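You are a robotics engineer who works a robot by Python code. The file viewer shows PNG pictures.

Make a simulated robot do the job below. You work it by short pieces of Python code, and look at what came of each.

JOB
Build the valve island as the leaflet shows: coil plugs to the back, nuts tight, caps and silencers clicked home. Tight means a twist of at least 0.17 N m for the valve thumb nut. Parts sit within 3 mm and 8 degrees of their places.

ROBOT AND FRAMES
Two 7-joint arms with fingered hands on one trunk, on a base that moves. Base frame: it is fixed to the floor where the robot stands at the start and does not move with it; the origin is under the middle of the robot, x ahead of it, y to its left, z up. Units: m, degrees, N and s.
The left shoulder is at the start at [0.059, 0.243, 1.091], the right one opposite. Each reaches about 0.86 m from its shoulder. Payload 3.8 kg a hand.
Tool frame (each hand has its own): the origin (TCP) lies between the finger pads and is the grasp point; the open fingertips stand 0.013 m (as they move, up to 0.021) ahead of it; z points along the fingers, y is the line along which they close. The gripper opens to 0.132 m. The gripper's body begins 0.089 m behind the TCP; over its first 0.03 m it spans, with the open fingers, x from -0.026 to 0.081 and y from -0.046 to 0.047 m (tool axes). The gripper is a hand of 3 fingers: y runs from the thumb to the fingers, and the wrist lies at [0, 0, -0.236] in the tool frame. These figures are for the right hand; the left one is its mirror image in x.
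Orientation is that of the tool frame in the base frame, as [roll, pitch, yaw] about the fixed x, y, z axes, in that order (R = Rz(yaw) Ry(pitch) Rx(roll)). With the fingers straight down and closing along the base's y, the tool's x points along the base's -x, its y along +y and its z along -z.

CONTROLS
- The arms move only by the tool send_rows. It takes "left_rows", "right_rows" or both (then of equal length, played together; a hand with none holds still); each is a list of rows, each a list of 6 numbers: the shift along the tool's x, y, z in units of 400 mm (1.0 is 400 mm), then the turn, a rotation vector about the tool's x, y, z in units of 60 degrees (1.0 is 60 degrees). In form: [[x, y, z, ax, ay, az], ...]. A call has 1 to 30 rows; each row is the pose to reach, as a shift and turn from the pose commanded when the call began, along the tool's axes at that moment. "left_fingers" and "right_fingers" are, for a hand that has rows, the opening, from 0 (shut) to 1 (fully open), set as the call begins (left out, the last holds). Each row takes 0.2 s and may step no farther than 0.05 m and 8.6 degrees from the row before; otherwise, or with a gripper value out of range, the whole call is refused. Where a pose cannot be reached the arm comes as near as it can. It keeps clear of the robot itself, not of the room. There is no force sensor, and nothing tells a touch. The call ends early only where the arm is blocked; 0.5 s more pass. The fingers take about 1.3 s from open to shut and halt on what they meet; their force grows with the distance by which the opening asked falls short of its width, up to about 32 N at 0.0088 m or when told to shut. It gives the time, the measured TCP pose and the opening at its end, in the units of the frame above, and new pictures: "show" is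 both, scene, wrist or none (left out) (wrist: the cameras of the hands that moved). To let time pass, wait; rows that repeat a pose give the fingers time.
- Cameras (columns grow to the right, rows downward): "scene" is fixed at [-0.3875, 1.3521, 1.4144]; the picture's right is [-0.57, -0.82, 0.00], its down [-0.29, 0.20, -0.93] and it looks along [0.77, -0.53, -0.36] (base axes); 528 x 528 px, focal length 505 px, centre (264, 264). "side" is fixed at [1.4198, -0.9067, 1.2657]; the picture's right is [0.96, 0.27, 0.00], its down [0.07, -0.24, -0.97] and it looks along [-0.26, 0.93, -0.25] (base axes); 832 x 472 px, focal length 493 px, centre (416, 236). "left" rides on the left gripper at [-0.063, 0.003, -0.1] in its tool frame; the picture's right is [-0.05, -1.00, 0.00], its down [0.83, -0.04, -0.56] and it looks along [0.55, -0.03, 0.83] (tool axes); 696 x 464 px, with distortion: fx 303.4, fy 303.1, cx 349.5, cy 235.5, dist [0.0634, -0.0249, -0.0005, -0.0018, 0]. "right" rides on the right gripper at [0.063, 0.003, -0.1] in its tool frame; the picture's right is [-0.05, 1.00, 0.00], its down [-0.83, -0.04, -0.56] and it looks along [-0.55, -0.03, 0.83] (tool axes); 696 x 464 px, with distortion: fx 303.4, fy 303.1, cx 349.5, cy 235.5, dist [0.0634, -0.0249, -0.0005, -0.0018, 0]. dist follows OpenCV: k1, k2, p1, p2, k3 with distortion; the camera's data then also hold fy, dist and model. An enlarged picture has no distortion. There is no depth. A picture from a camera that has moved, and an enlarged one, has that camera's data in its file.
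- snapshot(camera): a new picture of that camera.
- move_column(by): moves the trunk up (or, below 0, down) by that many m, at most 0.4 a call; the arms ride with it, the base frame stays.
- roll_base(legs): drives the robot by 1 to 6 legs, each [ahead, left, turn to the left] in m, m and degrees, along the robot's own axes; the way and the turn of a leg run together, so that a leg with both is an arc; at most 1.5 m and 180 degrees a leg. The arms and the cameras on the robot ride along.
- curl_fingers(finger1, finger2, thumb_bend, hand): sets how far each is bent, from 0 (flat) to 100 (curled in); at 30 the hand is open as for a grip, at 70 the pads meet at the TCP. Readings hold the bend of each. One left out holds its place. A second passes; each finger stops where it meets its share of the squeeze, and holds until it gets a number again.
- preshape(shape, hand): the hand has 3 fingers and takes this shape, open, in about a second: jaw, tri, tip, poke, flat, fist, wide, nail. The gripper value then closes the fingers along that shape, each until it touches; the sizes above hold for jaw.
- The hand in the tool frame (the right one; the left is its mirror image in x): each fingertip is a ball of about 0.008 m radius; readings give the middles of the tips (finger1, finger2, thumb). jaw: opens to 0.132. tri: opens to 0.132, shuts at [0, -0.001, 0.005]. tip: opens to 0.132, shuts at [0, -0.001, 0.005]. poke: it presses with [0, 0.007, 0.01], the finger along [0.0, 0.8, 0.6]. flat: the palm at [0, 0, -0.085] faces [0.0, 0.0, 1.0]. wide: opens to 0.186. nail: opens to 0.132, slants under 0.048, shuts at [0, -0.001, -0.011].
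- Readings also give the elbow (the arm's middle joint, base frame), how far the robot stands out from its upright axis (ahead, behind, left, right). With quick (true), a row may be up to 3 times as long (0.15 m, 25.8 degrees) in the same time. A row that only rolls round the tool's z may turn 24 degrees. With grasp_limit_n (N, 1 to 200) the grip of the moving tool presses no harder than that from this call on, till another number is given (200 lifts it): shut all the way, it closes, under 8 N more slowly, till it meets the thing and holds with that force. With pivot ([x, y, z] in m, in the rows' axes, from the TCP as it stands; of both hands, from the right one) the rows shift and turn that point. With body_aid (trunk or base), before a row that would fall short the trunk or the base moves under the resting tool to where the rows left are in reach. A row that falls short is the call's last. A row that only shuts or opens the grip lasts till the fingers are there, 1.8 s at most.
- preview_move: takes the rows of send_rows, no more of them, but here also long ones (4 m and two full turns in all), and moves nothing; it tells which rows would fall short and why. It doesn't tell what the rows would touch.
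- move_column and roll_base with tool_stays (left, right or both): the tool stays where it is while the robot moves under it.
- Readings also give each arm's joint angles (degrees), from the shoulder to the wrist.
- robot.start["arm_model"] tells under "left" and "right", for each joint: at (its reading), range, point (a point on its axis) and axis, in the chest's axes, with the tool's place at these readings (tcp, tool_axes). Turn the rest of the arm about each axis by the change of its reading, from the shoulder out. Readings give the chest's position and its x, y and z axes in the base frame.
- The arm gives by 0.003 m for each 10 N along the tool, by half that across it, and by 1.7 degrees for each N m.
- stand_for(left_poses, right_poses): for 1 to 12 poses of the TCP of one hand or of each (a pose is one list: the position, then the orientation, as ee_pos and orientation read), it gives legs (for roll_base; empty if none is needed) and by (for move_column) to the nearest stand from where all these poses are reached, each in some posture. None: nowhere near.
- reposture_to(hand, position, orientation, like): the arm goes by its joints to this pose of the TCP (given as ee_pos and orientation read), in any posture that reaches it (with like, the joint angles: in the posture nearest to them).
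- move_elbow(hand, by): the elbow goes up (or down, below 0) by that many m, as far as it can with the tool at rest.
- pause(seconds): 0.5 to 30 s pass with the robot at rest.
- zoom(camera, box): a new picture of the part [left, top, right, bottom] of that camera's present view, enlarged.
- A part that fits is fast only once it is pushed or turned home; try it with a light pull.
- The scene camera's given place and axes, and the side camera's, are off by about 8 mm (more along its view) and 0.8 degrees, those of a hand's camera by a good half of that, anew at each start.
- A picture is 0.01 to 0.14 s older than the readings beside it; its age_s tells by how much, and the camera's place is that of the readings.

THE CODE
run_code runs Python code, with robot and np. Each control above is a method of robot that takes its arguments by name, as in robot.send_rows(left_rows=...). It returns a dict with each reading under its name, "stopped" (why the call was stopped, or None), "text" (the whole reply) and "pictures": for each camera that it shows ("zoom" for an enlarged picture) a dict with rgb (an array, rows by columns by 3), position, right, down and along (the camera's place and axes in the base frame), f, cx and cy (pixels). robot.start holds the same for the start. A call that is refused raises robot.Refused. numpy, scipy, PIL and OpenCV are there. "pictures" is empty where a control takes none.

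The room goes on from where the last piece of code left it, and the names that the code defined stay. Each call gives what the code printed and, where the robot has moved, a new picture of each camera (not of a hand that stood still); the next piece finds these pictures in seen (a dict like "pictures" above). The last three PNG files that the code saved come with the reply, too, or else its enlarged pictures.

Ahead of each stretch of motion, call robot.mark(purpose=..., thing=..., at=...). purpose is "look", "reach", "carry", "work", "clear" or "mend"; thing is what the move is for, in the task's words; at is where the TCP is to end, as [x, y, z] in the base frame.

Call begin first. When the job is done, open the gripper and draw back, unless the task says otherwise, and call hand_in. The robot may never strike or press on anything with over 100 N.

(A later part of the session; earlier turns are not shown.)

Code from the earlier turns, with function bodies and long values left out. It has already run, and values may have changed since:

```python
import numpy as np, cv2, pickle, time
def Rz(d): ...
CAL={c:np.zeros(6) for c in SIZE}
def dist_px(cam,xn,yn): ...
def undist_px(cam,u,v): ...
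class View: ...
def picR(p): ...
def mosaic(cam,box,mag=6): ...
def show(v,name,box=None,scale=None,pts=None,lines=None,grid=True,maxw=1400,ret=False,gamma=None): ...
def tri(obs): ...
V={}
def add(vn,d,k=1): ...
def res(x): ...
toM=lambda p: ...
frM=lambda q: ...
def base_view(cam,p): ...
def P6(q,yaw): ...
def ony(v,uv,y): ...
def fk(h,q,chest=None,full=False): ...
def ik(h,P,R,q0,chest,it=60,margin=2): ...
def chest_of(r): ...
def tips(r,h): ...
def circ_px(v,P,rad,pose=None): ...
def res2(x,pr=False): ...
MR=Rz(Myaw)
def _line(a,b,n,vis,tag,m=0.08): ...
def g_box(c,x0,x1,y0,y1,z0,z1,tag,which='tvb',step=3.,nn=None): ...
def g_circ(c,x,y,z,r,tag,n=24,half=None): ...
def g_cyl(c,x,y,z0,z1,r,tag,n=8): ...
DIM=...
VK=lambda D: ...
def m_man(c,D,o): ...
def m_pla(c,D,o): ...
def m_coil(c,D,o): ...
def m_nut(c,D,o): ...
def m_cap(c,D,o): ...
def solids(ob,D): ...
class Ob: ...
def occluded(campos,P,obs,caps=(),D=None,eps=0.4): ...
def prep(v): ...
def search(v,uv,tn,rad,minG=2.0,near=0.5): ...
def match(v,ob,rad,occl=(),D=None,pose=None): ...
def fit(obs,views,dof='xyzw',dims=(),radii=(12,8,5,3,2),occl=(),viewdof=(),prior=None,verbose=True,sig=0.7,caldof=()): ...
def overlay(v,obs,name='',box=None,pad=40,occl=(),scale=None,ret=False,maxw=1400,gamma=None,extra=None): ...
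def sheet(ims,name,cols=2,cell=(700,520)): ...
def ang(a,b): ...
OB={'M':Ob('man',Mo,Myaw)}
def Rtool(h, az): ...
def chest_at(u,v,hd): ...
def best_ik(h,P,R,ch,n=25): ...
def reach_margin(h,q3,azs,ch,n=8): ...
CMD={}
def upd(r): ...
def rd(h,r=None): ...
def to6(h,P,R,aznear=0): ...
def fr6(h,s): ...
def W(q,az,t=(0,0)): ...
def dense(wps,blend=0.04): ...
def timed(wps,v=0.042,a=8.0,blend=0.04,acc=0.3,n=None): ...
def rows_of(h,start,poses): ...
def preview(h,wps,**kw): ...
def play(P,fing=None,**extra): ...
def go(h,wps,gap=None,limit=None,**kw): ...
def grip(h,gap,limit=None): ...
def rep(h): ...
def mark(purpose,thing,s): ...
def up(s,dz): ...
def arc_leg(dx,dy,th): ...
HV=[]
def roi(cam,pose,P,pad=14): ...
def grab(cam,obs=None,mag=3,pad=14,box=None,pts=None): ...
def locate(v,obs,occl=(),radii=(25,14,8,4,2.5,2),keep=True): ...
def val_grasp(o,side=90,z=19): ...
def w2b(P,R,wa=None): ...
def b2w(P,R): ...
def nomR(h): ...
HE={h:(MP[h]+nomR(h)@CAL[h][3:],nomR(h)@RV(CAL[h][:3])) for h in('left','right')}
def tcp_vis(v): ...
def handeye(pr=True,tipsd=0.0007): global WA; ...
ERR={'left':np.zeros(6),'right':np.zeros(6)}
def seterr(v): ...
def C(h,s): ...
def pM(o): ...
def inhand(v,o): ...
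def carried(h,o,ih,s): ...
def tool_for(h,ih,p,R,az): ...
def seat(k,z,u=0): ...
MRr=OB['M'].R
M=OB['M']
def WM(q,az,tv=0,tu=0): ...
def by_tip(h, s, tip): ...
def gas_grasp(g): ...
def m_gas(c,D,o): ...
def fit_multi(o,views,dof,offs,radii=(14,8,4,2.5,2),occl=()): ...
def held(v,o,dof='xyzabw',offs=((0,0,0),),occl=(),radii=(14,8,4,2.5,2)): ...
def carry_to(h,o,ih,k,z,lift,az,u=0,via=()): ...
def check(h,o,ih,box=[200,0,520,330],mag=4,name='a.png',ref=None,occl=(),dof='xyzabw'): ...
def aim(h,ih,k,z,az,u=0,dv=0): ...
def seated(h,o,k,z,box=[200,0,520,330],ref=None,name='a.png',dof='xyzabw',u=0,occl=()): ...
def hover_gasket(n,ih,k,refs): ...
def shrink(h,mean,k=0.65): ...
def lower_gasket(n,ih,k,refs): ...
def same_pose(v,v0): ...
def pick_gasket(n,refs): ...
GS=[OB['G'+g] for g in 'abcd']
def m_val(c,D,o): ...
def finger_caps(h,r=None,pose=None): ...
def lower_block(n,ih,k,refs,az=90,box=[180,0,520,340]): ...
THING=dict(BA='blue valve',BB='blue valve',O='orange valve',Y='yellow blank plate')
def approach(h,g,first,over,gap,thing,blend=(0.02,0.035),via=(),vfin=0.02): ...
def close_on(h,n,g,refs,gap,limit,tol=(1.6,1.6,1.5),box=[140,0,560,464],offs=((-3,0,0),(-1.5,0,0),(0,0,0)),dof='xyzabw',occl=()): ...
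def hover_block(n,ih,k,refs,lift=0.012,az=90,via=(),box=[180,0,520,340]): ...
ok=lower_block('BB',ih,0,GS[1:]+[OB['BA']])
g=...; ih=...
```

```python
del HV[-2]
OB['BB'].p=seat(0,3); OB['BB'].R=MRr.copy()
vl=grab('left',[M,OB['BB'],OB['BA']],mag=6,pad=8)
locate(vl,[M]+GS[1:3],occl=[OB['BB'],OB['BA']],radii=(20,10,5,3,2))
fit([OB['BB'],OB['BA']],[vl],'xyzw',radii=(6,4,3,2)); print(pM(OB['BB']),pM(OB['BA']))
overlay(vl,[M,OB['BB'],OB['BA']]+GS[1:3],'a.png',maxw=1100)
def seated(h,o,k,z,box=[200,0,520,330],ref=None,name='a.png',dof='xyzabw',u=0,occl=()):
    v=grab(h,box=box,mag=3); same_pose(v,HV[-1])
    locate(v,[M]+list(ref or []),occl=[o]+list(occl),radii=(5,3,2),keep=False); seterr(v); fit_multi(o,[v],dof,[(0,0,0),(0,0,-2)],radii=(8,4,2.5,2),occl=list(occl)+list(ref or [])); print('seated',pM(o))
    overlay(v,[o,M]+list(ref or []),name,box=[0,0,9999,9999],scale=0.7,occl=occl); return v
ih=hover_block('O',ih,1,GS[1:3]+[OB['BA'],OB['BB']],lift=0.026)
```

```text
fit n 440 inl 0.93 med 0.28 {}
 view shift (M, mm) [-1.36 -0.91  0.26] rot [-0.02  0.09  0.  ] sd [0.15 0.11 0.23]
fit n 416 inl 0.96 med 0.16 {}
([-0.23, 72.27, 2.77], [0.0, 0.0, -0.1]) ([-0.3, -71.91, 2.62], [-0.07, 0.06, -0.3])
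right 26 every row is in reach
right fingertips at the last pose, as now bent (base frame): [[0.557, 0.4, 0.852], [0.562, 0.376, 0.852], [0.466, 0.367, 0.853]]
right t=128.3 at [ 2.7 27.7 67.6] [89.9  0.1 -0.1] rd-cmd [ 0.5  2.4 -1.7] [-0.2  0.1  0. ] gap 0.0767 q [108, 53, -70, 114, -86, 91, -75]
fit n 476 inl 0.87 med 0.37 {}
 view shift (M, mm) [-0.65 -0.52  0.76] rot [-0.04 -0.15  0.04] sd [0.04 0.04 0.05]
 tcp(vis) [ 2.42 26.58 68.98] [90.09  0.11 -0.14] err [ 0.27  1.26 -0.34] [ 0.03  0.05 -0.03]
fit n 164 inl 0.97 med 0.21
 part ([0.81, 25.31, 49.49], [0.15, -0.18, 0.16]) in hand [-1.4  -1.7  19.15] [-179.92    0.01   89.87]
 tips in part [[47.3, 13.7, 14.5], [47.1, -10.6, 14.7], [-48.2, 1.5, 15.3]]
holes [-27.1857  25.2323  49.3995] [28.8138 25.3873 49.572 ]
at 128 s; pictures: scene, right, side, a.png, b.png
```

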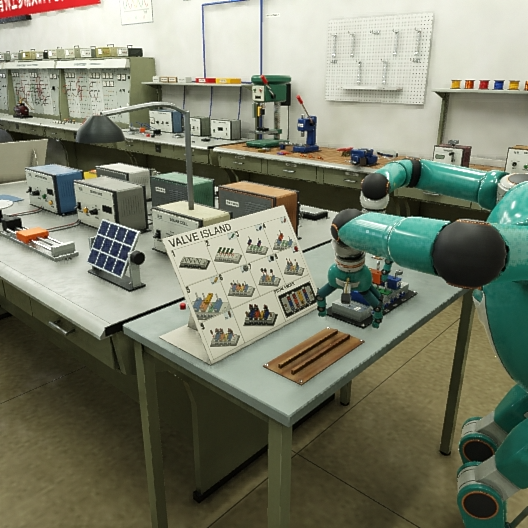

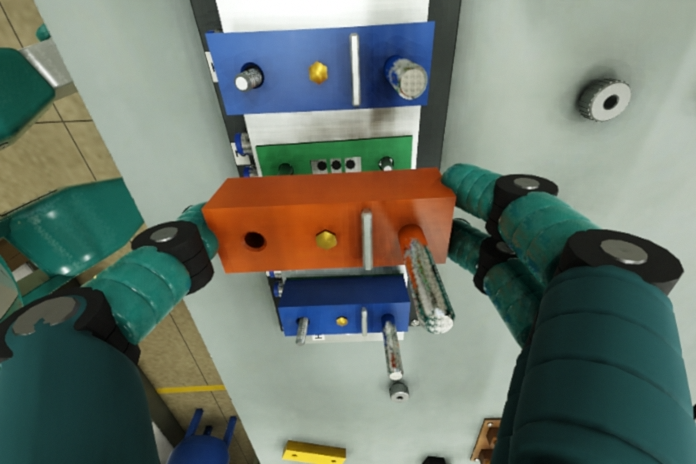

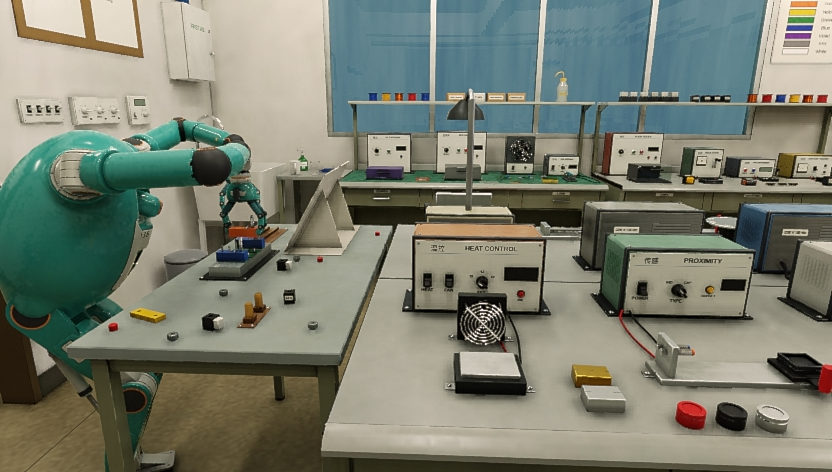

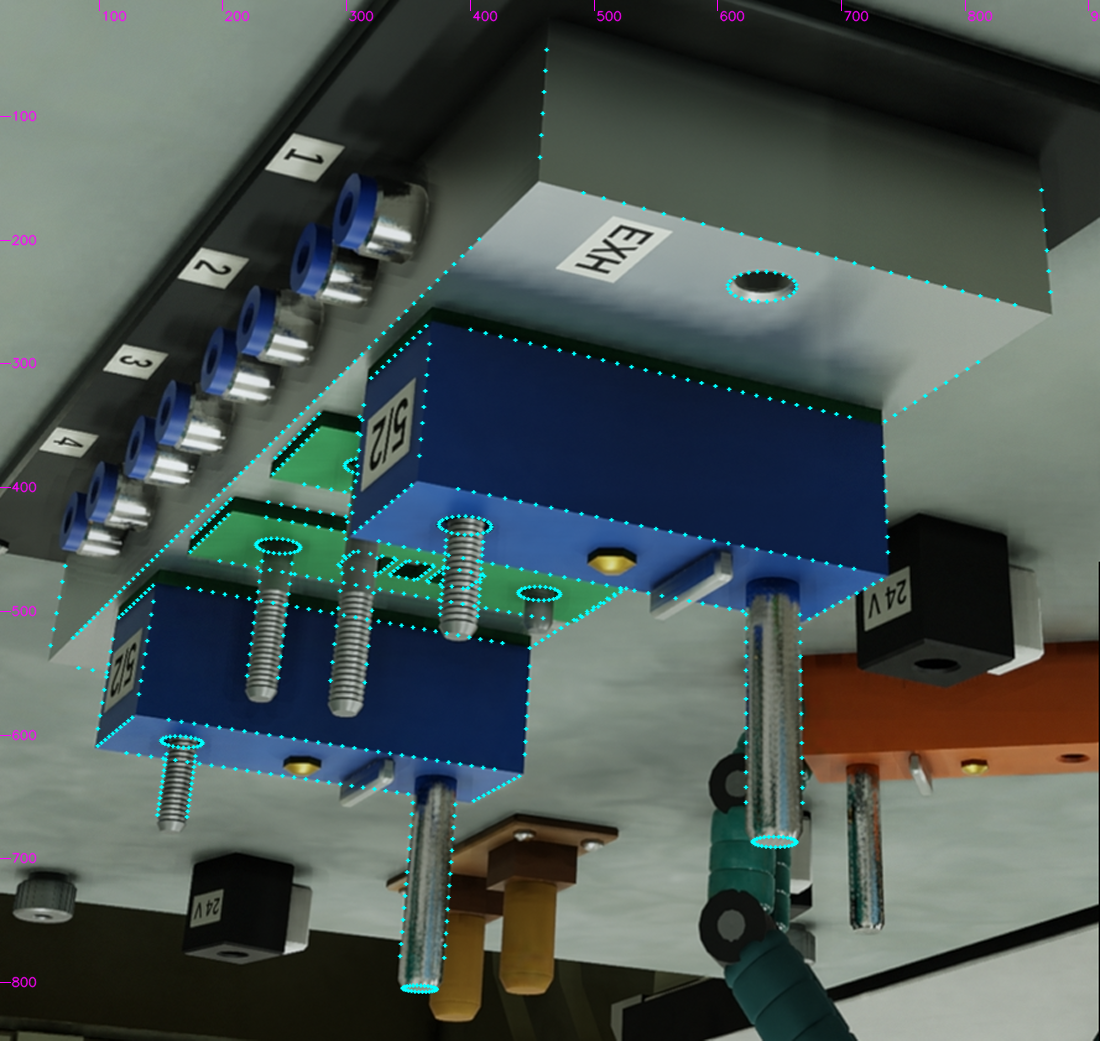

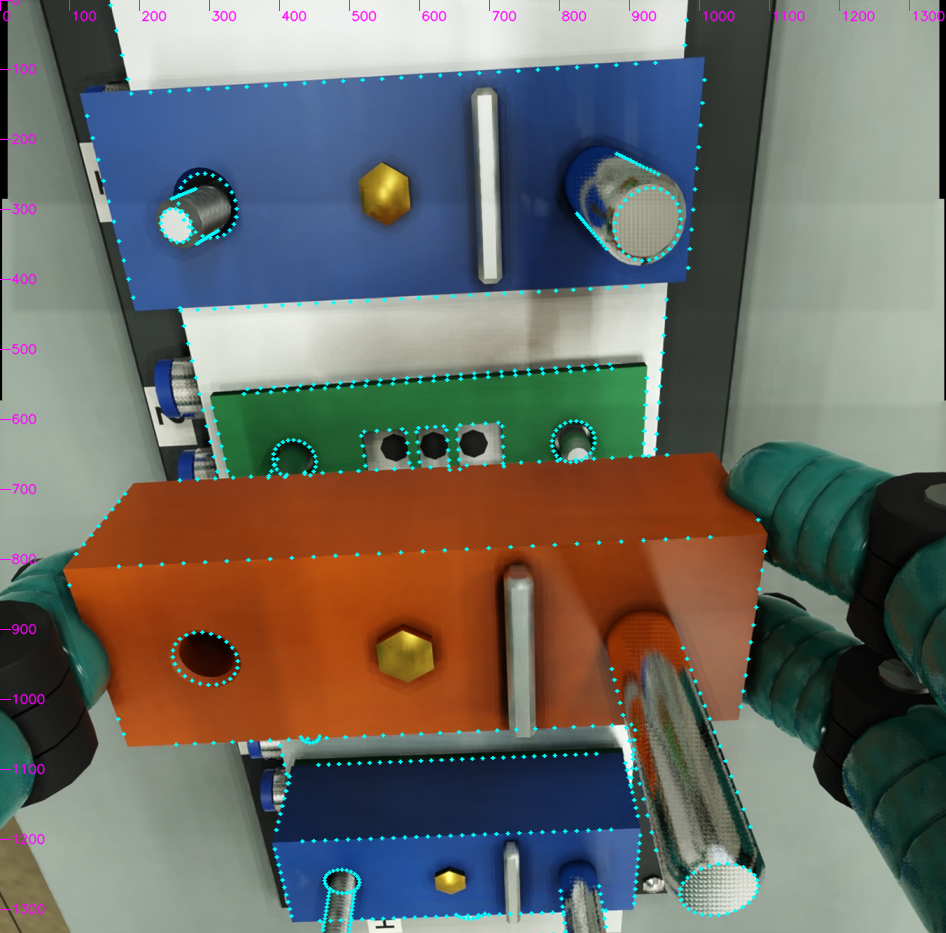

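```python
ok=lower_block('O',ih,1,[GS[2],OB['BA'],OB['BB']]); print(ok)
for side in(90,-90):
    g=val_grasp(OB['Y'],side,z=13.5); print(g[3])
    preview('right',[up(CMD['right'],0.075),up(g,0.1),g],blend=0.02)
    preview('right',[up(CMD['right'],0.075),up(g,0.1),g,up(g,0.11),WM([0,-24,95],side),WM([0,-24,18],side)],blend=0.002)
```

```text
right t=130.8 at [ 1.8 24.5 21.7] [89.9  0.1 -0.1] rd-cmd [ 0.1  0.  -0.5] [-0.1  0.3 -0.1] gap 0.0767 q [103, 52, -73, 115, -92, 88, -74]
fit n 365 inl 0.88 med 0.45 {}
 view shift (M, mm) [-0.45 -0.11  0.43] rot [ 0.12  0.21 -0.04] sd [0.03 0.02 0.03]
 tcp(vis) [ 1.85 24.33 23.13] [89.94  0.2   0.15] err [ 0.14 -0.17  0.85] [-0.01  0.36  0.18]
fit n 165 inl 0.95 med 0.23
 part ([0.15, 23.14, 3.72], [0.25, 0.08, 0.07]) in hand [-1.38 -1.7  19.06] [-179.98    0.03   89.8 ]
 tips in part [[47.4, 13.6, 14.4], [47.1, -10.7, 14.5], [-48.2, 1.5, 15.2]]
right t=132.1 at [ 0.8 24.5 21.8] [89.9  0.1 -0.1] rd-cmd [-0.9  0.  -0.4] [-0.1  0.3 -0.1] gap 0.1 q [103, 52, -73, 115, -92, 88, -74]
fit n 278 inl 0.83 med 0.33 {}
 view shift (M, mm) [ 0.64  0.4  -0.71] rot [-0.36  0.29 -0.41] sd [0.04 0.02 0.05]
 tcp(vis) [ 1.63 24.01 22.69] [89.54 -0.19  0.2 ] err [-0.08 -0.48  0.41] [-0.41 -0.03  0.22]
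fit n 182 inl 0.97 med 0.25
seated ([0.16, 23.41, 2.51], [-0.33, 0.3, -0.29])
True
67.71480047999711
right 18 right hand would fall short: row 11, 12, 13 (row 11: joint 2, 4 at its end (1 is at the shoulder); short by 0.025 m and 1.0 degrees; another posture of the arm reaches the last pose; with body_aid the robot looks for a place from which the rows are in reach)
right fingertips at the last pose, as now bent (base frame): [[0.607, -0.055, 0.809], [0.603, -0.078, 0.809], [0.487, -0.047, 0.81]]
right 30 right hand would fall short: row 10, 11, 12, 13, 20, 21, 22, 23, 24 (row 10: joint 2, 4 at its end (1 is at the shoulder); short by 0.011 m and 1.0 degrees; another posture of the arm reaches the last pose; with body_aid the robot looks for a place from which the rows are in reach)
right fingertips at the last pose, as now bent (base frame): [[0.578, 0.354, 0.847], [0.583, 0.33, 0.847], [0.465, 0.316, 0.848]]
-112.28519952000289
right 30 right hand would fall short: row 20, 21, 22, 23, 25, 26, 27, 28, 29, 30 (row 20: joint 2, 4 at its end (1 is at the shoulder); short by 0.017 m and 8.0 degrees; another posture of the arm reaches the last pose; with body_aid the robot looks for a place from which the rows are in reach)
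right fingertips at the last pose, as now bent (base frame): [[0.486, -0.059, 0.809], [0.49, -0.035, 0.809], [0.606, -0.067, 0.81]]
right 30 right hand would fall short: row 14, 15, 16, 18, 19, 20, 21, 22, 23, 24, 25, 26, 27, 28 (row 14: joint 2, 4 at its end (1 is at the shoulder); short by 0.017 m and 8.0 degrees; another posture of the arm reaches the last pose; with body_aid the robot looks for a place from which the rows are in reach)
right fingertips at the last pose, as now bent (base frame): [[0.468, 0.304, 0.847], [0.463, 0.327, 0.847], [0.582, 0.342, 0.848]]
at 132 s; pictures: scene, right, side, a.png
```

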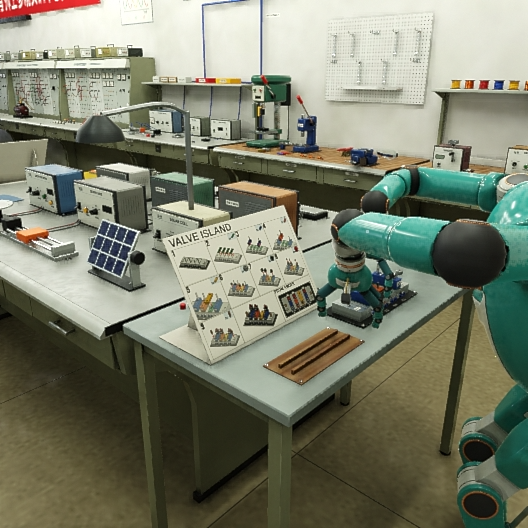

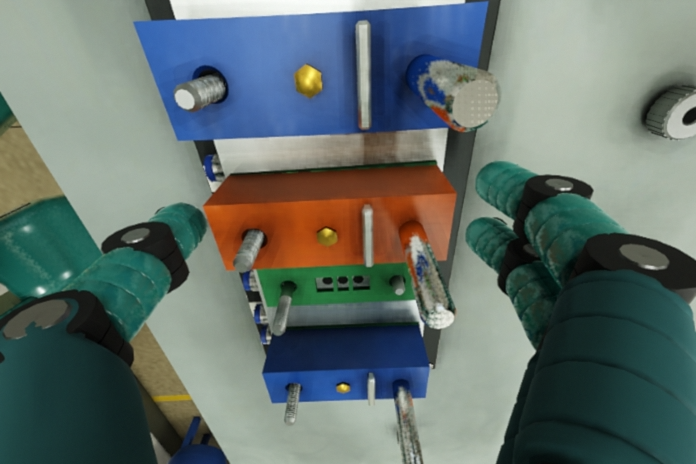

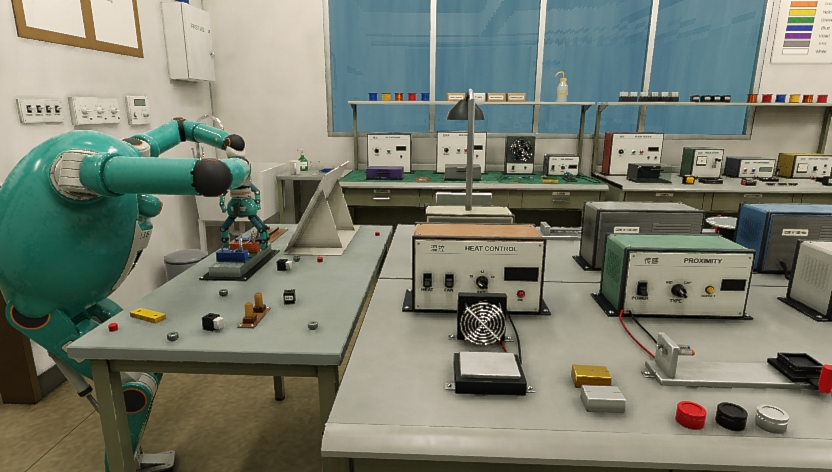

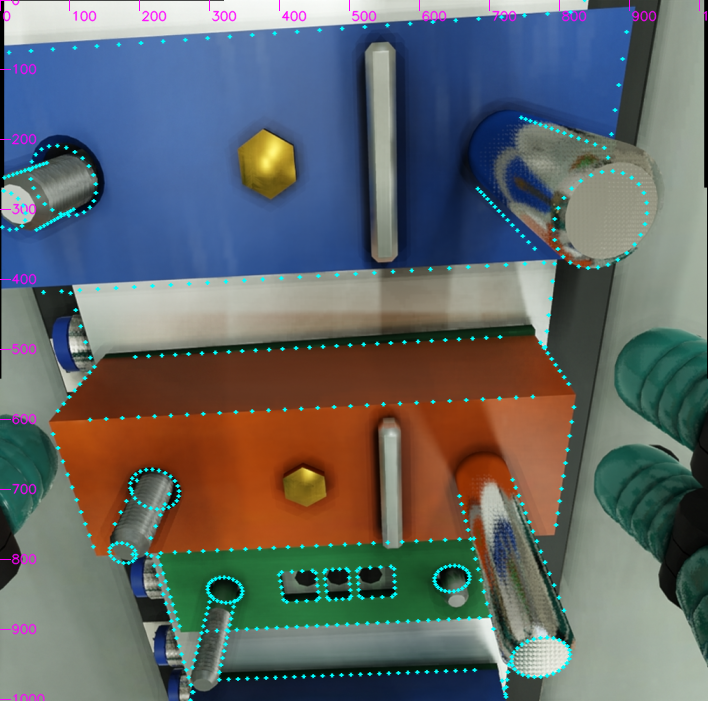

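```python
ERR['right']=np.r_[MR@[-0.0008,0.0,0.0002],-0.1,0.05,0.0]
g=val_grasp(OB['Y'],90,z=13.8); gc=C('right',g)
w1=[up(CMD['right'],0.075),WM([45,-150,97],80),WM([15,-340,40],70),up(gc,0.03),gc]
preview('right',w1,blend=[0.02,0.06,0.05,0.015])
w2=[up(gc,0.03),WM([25,-330,50],72),WM([50,-150,100],84),WM([0,-24,95],90),WM([0,-24,18],90)]
preview('right',w1+w2,blend=0.002)
```

```text
right 17 every row is in reach
right fingertips at the last pose, as now bent (base frame): [[0.607, -0.054, 0.809], [0.604, -0.078, 0.809], [0.488, -0.047, 0.81]]
right 30 every row is in reach
right fingertips at the last pose, as now bent (base frame): [[0.578, 0.354, 0.847], [0.583, 0.33, 0.847], [0.465, 0.316, 0.848]]
at 132 s; pictures: scene, side
```

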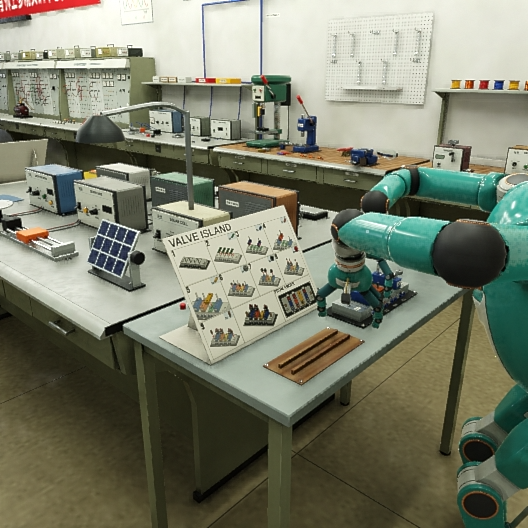

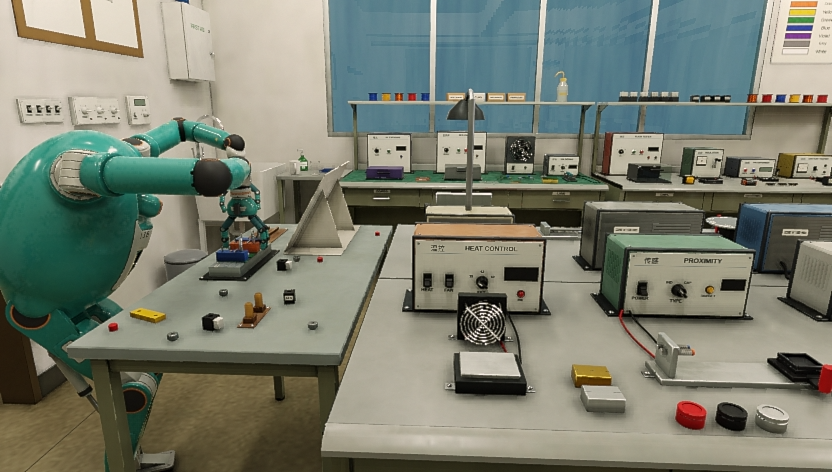

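```python
mark('reach','yellow blank plate',g)
go('right',w1,gap=0.104,blend=[0.02,0.06,0.05,0.015],v=[0.03,0.042,0.042,0.035,0.015])
ih=close_on('right','Y',g,[OB['KA'],OB['NB'],OB['CA']],0.070,8,tol=(1.6,4,1.5))
```

```text
right t=136.4 at [ -63.  -405.6  -21.9] [68.1  0.1 -0. ] rd-cmd [-1.1 -0.4 -1.9] [ 0.3  0.1 -0. ] gap 0.1028 q [77, 136, -94, 141, -91, 47, -115]
fit n 216 inl 0.96 med 0.27 {}
 view shift (M, mm) [-0.34  0.18 -0.65] rot [ 0.04  0.08 -0.13] sd [0.19 0.07 0.06]
 tcp(vis) [ -62.67 -405.65  -19.55] [67.87  0.02 -0.06] err [-0.84 -0.4   0.44] [ 0.05  0.07 -0.06]
off (tool axes) [-0.3843  0.1182 -0.2393]
right t=137.7 at [ -62.5 -405.7  -21.6] [68.1  0.1 -0.1] rd-cmd [-0.6 -0.5 -1.6] [ 0.3  0.1 -0.1] gap 0.0759 q [77, 136, -94, 141, -91, 47, -114]
fit n 145 inl 1.00 med 0.20
 part ([-66.78, -403.82, -33.8], [-0.11, -0.03, -22.28]) in hand [ 0.13 -4.02 13.9 ] [179.87  -0.02  90.08]
 tips in part [[47.6, 12.1, 9.9], [47.4, -11.8, 8.6], [-49.2, 0.1, 9.8]]
at 138 s; pictures: scene, right, side, a.png
```

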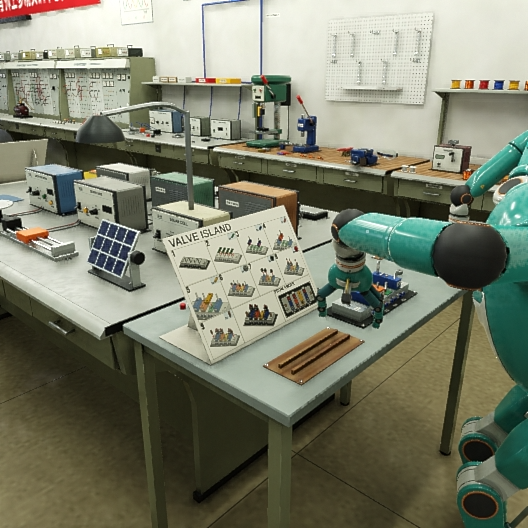

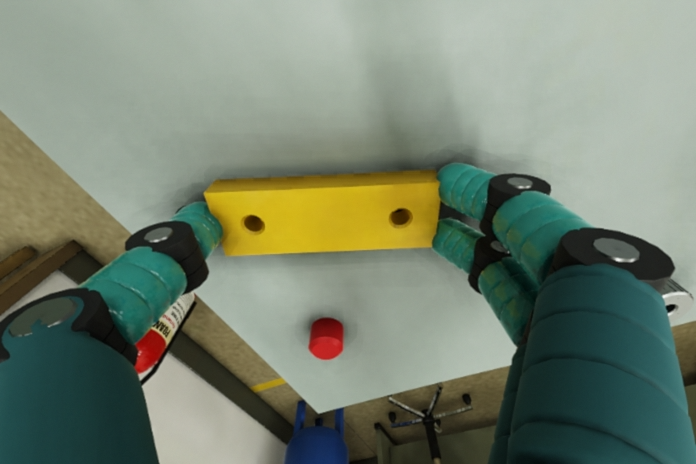

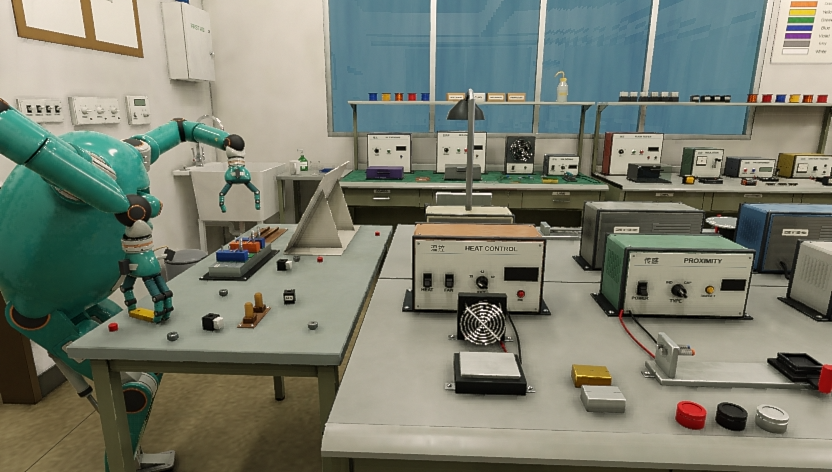

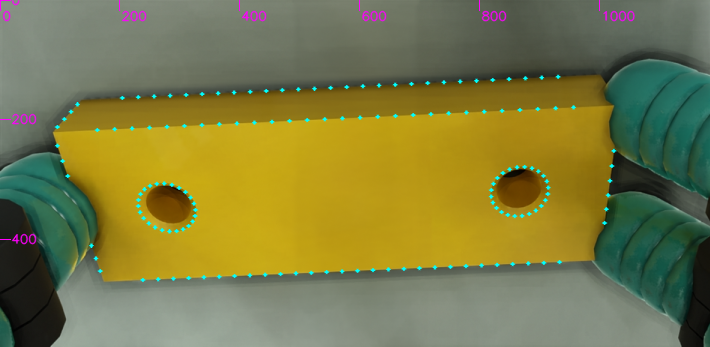

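```python
VAL=[OB['BB'],OB['O'],OB['BA']]
for o,k in zip(VAL,(0,1,3)): o.R=Rz(o.yaw); o.p[2]=seat(0,2.8)[2]
vl0=grab('left',[M]+VAL,mag=6,pad=8); locate(vl0,[M,GS[2]],occl=VAL,radii=(20,10,5,3,2))
ERR['right']=np.r_[MR@[-0.0006,0.0,0.0002],-0.1,0.15,0.05]
tg=aim('right',ih,2,36,90)
w=[up(CMD['right'],0.03),WM([25,-330,50],72),WM([45,-150,100],84),up(tg,0.046),tg]
r=preview('right',w+[up(tg,-0.033)],blend=0.002)
if 'every row' in r['text']:
    mark('carry','yellow blank plate',tg); go('right',w,blend=[0.015,0.05,0.05,0.012],v=[0.02,0.035,0.04,0.04,0.02])
    v,ih=check('right',OB['Y'],ih,ref=VAL+[GS[2]],box=[130,0,560,400],name='b.png')
    fit(VAL+[M,GS[2]],[v,vl0],['xyw']*3+['',''],viewdof=[0,1],radii=(6,4,3,2),occl=[OB['Y']]); print([pM(o) for o in VAL])
    s=seterr(v); carried('right',OB['Y'],ih,s); ih=held(v,OB['Y'],radii=(5,3,2))
    print('holes',M.l(OB['Y'].w([-28,0,0])),M.l(OB['Y'].w([28,0,0])))
    vl=grab('left',[M,OB['Y']]+VAL,mag=6,pad=8); locate(vl,[M]+VAL,occl=[OB['Y']],radii=(10,5,3,2),keep=False); vl.caps=finger_caps('right')
    o=OB['Y'].copy(); fit([o],[vl,v],'xyzabw',radii=(5,3,2),occl=VAL); print('both views',pM(o))
```

```text
fit n 254 inl 0.98 med 0.19 {}
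 view shift (M, mm) [-0.19  0.17  0.03] rot [-0.04  0.04  0.09] sd [0.17 0.14 0.29]
right 17 every row is in reach
right fingertips at the last pose, as now bent (base frame): [[0.568, 0.351, 0.846], [0.573, 0.328, 0.846], [0.476, 0.318, 0.847]]
right t=141.5 at [  3.9 -24.1  48.7] [89.9 -0.3 -0.1] rd-cmd [-0.8  0.2 -1.3] [-0.4 -0.3 -0. ] gap 0.0758 q [102, 61, -69, 122, -87, 90, -76]
fit n 501 inl 0.82 med 0.48 {}
 view shift (M, mm) [0.57 0.03 1.2 ] rot [ 0.16  0.06 -0.14] sd [0.03 0.02 0.03]
 tcp(vis) [  4.29 -24.9   51.34] [89.74 -0.01  0.02] err [-0.33 -0.63  1.3 ] [-0.5   0.01  0.07]
fit n 147 inl 0.93 med 0.23
 part ([0.05, -24.53, 36.98], [0.03, -0.02, -0.36]) in hand [ 0.24 -4.22 14.02] [-179.96    0.04   90.04]
 tips in part [[47.0, 11.8, 9.0], [47.8, -10.9, 8.8], [-49.0, 0.0, 10.0]]
fit n 1268 inl 0.94 med 0.22 {}
[([-0.3, 72.3, 2.8], [0.0, 0.0, -0.19]), ([-0.28, 23.4, 2.8], [0.0, 0.0, 0.13]), ([-0.43, -71.54, 2.8], [0.0, 0.0, -0.16])]
 tcp(vis) [  4.12 -24.92  50.76] [89.88 -0.17 -0.05] err [-0.51 -0.65  0.71] [-0.37 -0.16 -0.  ]
fit n 147 inl 0.93 med 0.25
 part ([-0.12, -24.6, 36.4], [-0.14, -0.06, -0.22]) in hand [ 0.24 -4.22 14.02] [-179.96    0.05   90.04]
 tips in part [[47.0, 11.8, 9.0], [47.8, -10.9, 8.8], [-49.0, 0.0, 10.0]]
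holes [-28.1178 -24.4903  36.3715] [ 27.8817 -24.7082  36.4255]
fit n 690 inl 0.94 med 0.25 {}
 view shift (M, mm) [-0.22  0.03  0.14] rot [0.01 0.01 0.09] sd [0.1  0.07 0.13]
fit n 292 inl 0.92 med 0.29 {}
both views ([-0.13, -24.78, 35.98], [-0.12, 0.2, -0.4])
at 142 s; pictures: scene, right, side, b.png
```

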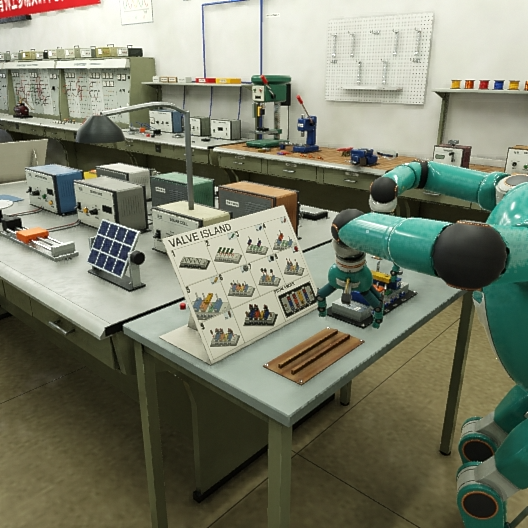

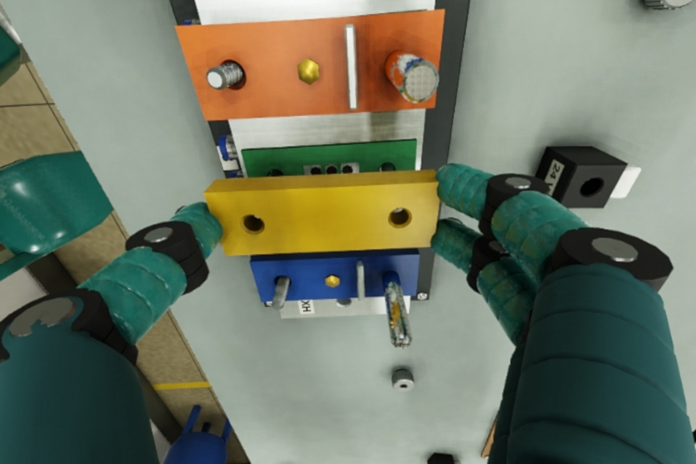

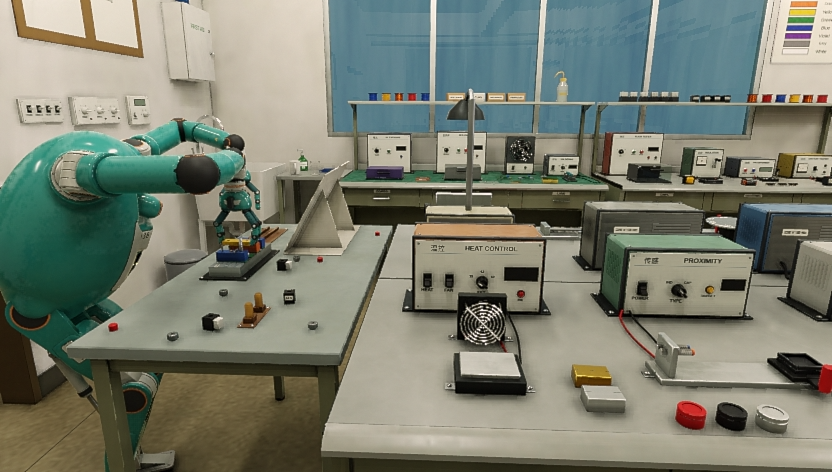

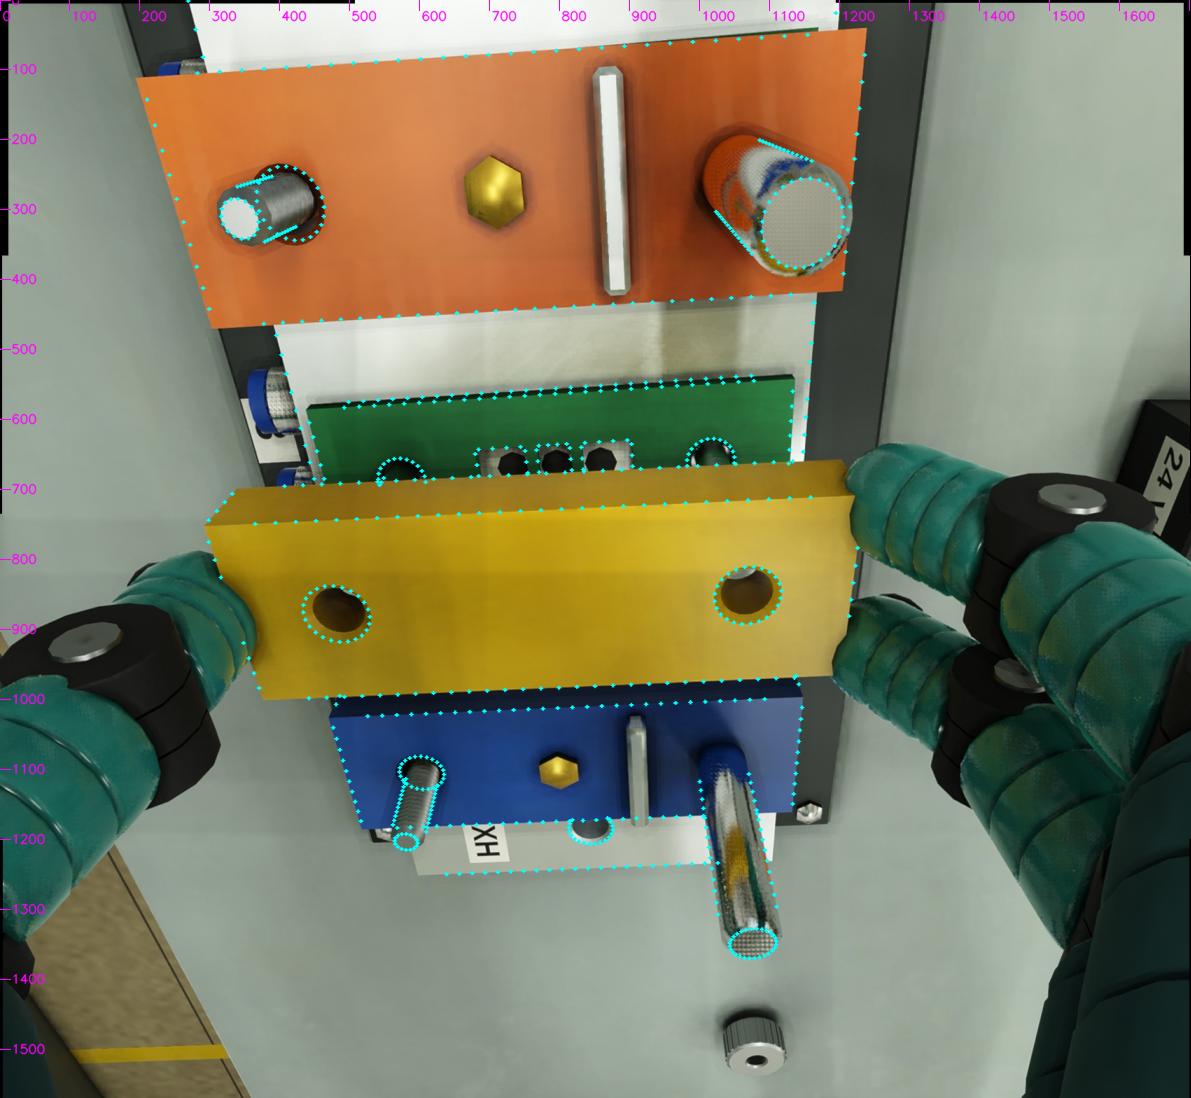

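```python
ok=lower_block('Y',ih,2,VAL,box=[130,0,560,400]); print(ok)
pickle.dump(dict(OB={k:(o.kind,o.p,o.R,o.o) for k,o in OB.items()},DIM=DIM,CAL=CAL,CMD=CMD),open('state1.pkl','wb'))
handeye(pr=False)
```

```text
right t=143.5 at [  4.8 -23.7  16.7] [90.4  0.  -0.1] rd-cmd [-0.   0.2  0.3] [ 0.   0.  -0.1] gap 0.0757 q [99, 60, -71, 122, -92, 88, -76]
fit n 419 inl 0.94 med 0.25 {}
 view shift (M, mm) [-0.93  0.25 -0.67] rot [-0.03  0.03 -0.04] sd [0.02 0.01 0.02]
 tcp(vis) [  4.41 -23.58  17.7 ] [90.37 -0.12 -0.07] err [-0.38  0.33  1.24] [-0.01 -0.12 -0.07]
fit n 143 inl 0.99 med 0.14
 part ([0.08, -23.36, 3.26], [-0.18, -0.12, 0.19]) in hand [ 0.17 -4.32 14.09] [179.96   0.08  90.11]
 tips in part [[47.1, 11.9, 9.0], [48.0, -10.8, 8.8], [-48.9, 0.0, 10.1]]
right t=144.9 at [  4.7 -23.6  16.5] [90.4  0.   0. ] rd-cmd [-0.1  0.3  0.1] [ 0. -0. -0.] gap 0.1019 q [99, 60, -71, 122, -92, 88, -76]
fit n 420 inl 0.95 med 0.23 {}
 view shift (M, mm) [-0.93  0.2  -1.13] rot [-0.02  0.02 -0.05] sd [0.02 0.01 0.02]
 tcp(vis) [  4.31 -23.49  17.02] [90.39 -0.11 -0.04] err [-0.49  0.42  0.57] [ 0.01 -0.11 -0.05]
fit n 156 inl 0.98 med 0.18
seated ([-0.17, -23.36, 2.92], [0.02, -0.18, 0.08])
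True
left [ 0.5988  0.4897 -0.1841] [ -66.967    -1.4788 -102.0059] sd [0.18 0.3  0.44]
right [0.1041 0.1945 0.0822] [ 59.2117   7.1784 -96.9589] sd [0.16 0.3  0.45]
WA [ 0.0238  0.0102 -0.001 ] [ 0.228   0.0685 -0.4974] sd [0.14 0.14 0.51]
at 145 s; pictures: scene, right, side, a.png
```

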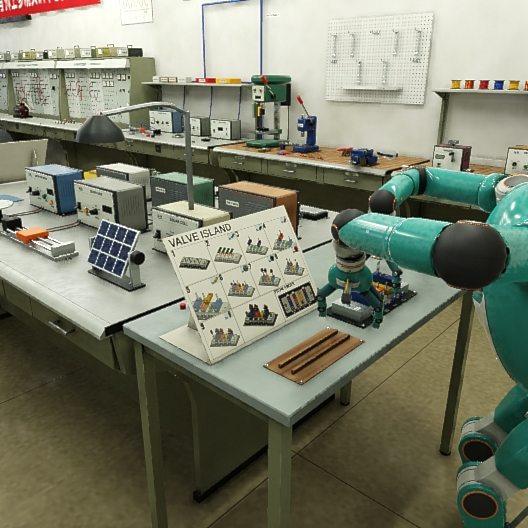

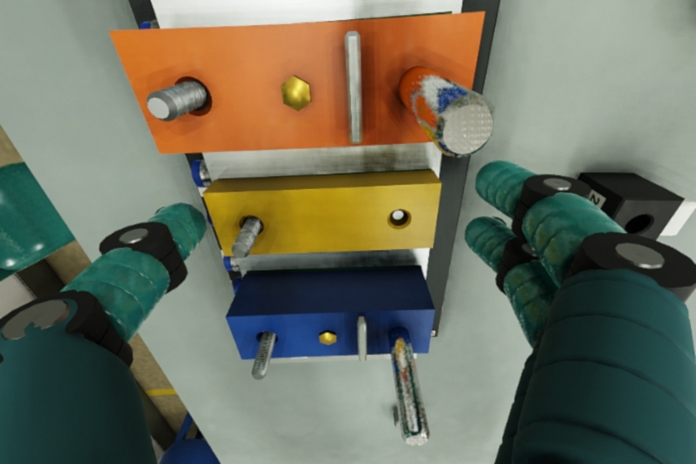

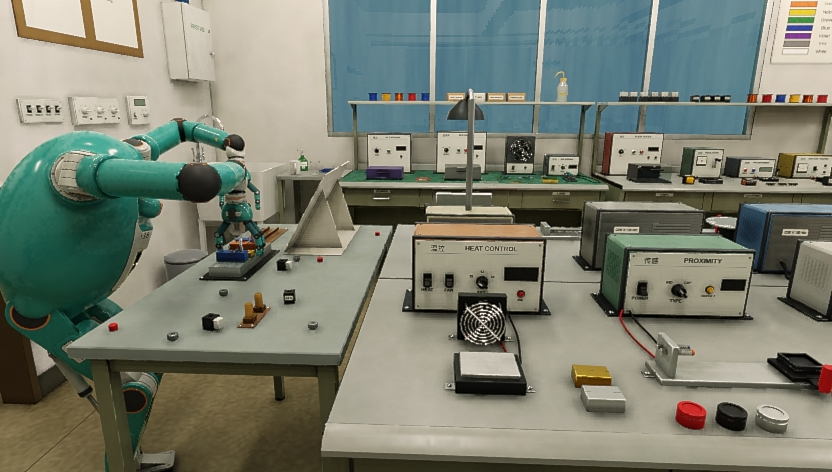

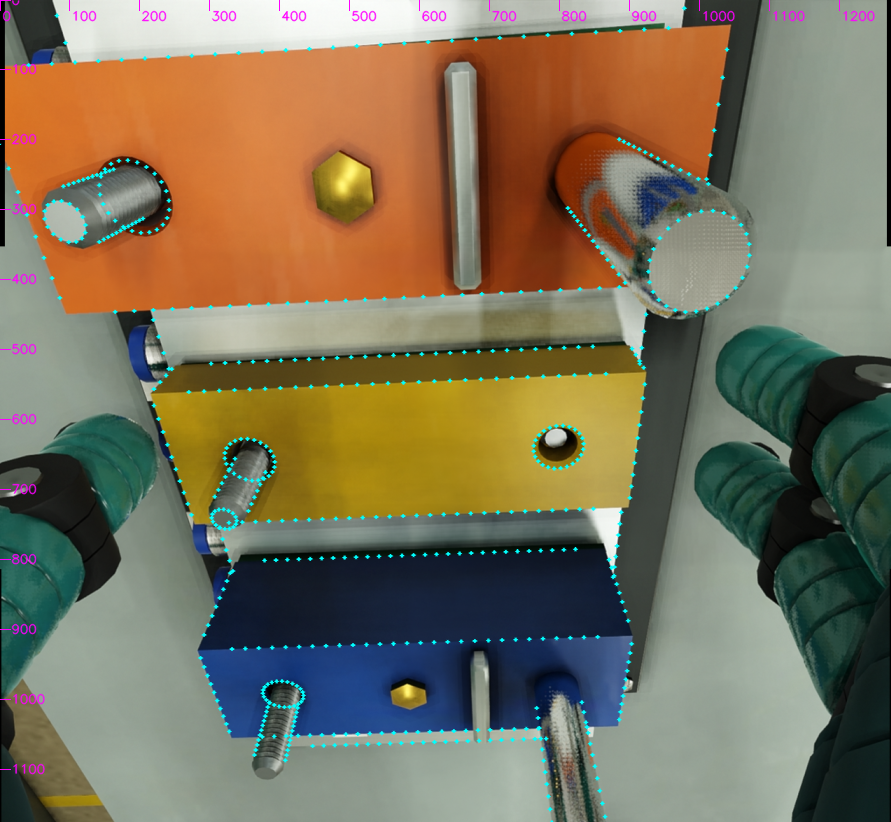

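```python
def tool_ray(v,uv,x):
    t,Q=HE[v.cam]; d=Q@np.array([(uv[0]-v.cx)/v.f,(uv[1]-v.cy)/v.f,1]); return (t+d*(x-t[0])/d[0])*1000
v=V['l4']; k=1100/v.img.shape[0]; print(k,v.tips)
for nm,uv,x in[('f DIP',(264,662),-0.0215),('f DIP e',(231,662),-0.0215),('f DIP knuckle L',(183,668),-0.021),('f DIP knuckle R',(345,668),-0.021),('f PIP',(-20,825),-0.023),('f PIP R',(108,830),-0.0225),('t DIP',(617,794),-0.0095),('t DIP R',(705,805),-0.009),('t PIP',(925,962),-0.011),('t PIP R',(1050,1020),-0.0105)]:
    print(nm,tool_ray(v,np.array(uv)/k,x))
vl=grab('left',[M]+VAL,mag=3,pad=70); locate(vl,[M]+VAL,occl=[OB['Y']],radii=(10,5,3,2),keep=False)
vd=grab('side',pts=[M.w([0,-24,0]),M.w([0,-24,130]),M.w([-70,-24,0]),M.w([70,-24,0])],mag=6)
show(vd,'a.png'); show(vl,'b.png',maxw=900)
```

```text
0.8507347254447022 [[-0.011   0.0034  0.0054]
 [ 0.0126  0.0034  0.0048]
 [-0.0002 -0.0044  0.0025]]
f DIP [-21.5     18.3715 -13.7918]
f DIP e [-21.5     21.4029 -14.1358]
f DIP knuckle L [-21.      25.7589 -14.8845]
f DIP knuckle R [-21.      10.803  -13.2123]
f PIP [-23.      32.2452 -43.4562]
f PIP R [-22.5     23.7646 -42.7055]
t DIP [ -9.5    -16.5687 -15.5011]
t DIP R [ -9.     -25.5387 -16.0055]
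t PIP [-11.     -39.1245 -40.2182]
t PIP R [-10.5    -47.1672 -45.6573]
fit n 777 inl 0.92 med 0.22 {}
 view shift (M, mm) [-0.23  0.62  0.24] rot [-0.02  0.02  0.05] sd [0.19 0.14 0.22]
at 145 s; pictures: a.png, b.png
```

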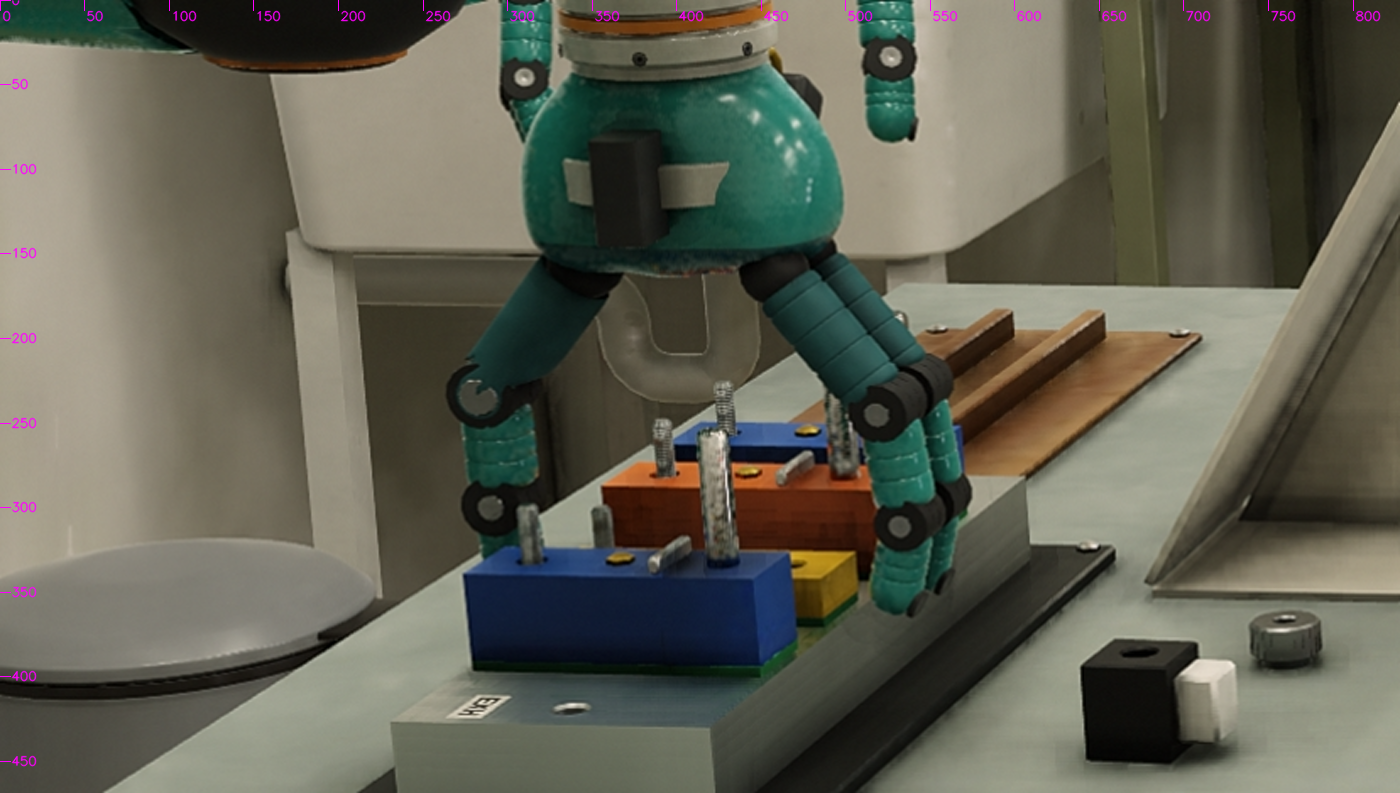

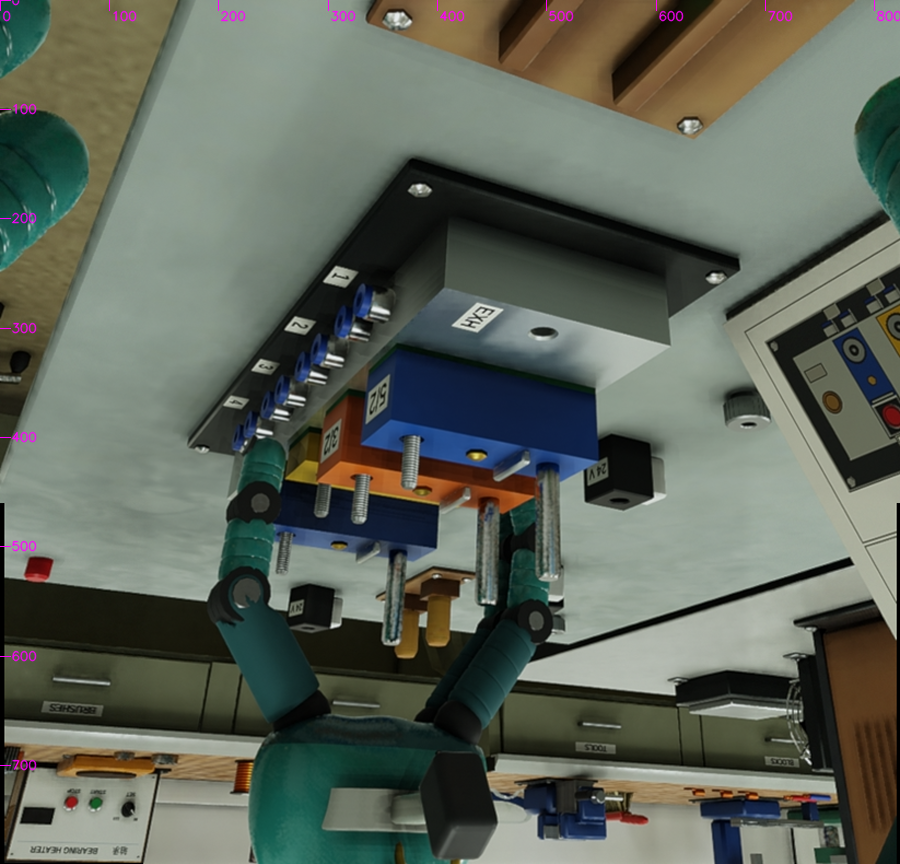

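```python
BLK=VAL+[OB['Y']]
ERR['right']=np.r_[MR@[-0.0005,-0.0001,0.0003],-0.1,0.0,0.0]
def round_grasp(o,az,z,y=0.5):
    return by_tip('right',np.r_[o.w([0,0,z]),az,0,0],[0,y,0])
g=round_grasp(OB['NA'],110,14.0); gc=C('right',g)
a=up(CMD['right'],0.078); w=[WM([35,-140,95],100),up(gc,0.045),gc]
r=preview('right',[a]+w+[up(gc,0.05),WM([10,-120,100],140),WM([-28,72,90],178),WM([-28,72,45],178)],blend=0.002)
if 'every row' in r['text']:
    mark('reach','thumb nut',g); go('right',[a],v=0.035)
    go('right',w,gap=0.036,blend=[0.05,0.03],v=[0.042,0.042,0.018])
    v0=grab('right',box=[200,100,520,464],mag=4); locate(v0,[OB[n] for n in('NA','CA','NB','KA')],radii=(20,10,5,3,2),keep=False); s=seterr(v0)
    P,R=tcp_vis(v0); print([np.round(OB['NA'].l(P+R@t),1) for t in v0.tips])
    overlay(v0,[OB[n] for n in('NA','CA','NB','KA')],'a.png',box=[0,0,9999,9999],scale=0.7)
```

```text
right 24 every row is in reach
right fingertips at the last pose, as now bent (base frame): [[0.452, 0.472, 0.874], [0.475, 0.476, 0.873], [0.486, 0.357, 0.875]]
right t=146.5 at [  3.3 -24.2  92.7] [90.4  0.   0. ] rd-cmd [-1.5 -0.3 -1.7] [ 0. -0. -0.] gap 0.1022 q [107, 62, -66, 121, -82, 94, -77]
right t=149.2 at [  49.3 -259.8  -19.9] [110.    0.1  -0.1] rd-cmd [-0.5 -1.9 -0.2] [-0.1  0.1 -0.1] gap 0.0353 q [78, 102, -69, 128, -91, 69, -132]
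fit n 104 inl 0.79 med 0.50 {}
 view shift (M, mm) [-0.46 -0.53  6.72] rot [ 1.44 -0.19  0.12] sd [0.36 0.21 0.18]
 tcp(vis) [  48.69 -257.99  -14.17] [110.     1.4    0.08] err [-1.14 -0.12  5.53] [-0.1   1.4   0.08]
[array([14.1, 23.6, 14.3]), array([26.6,  3.9, 13.9]), array([-23.5, -15.5,  15.4])]
at 149 s; pictures: scene, right, side, a.png
```

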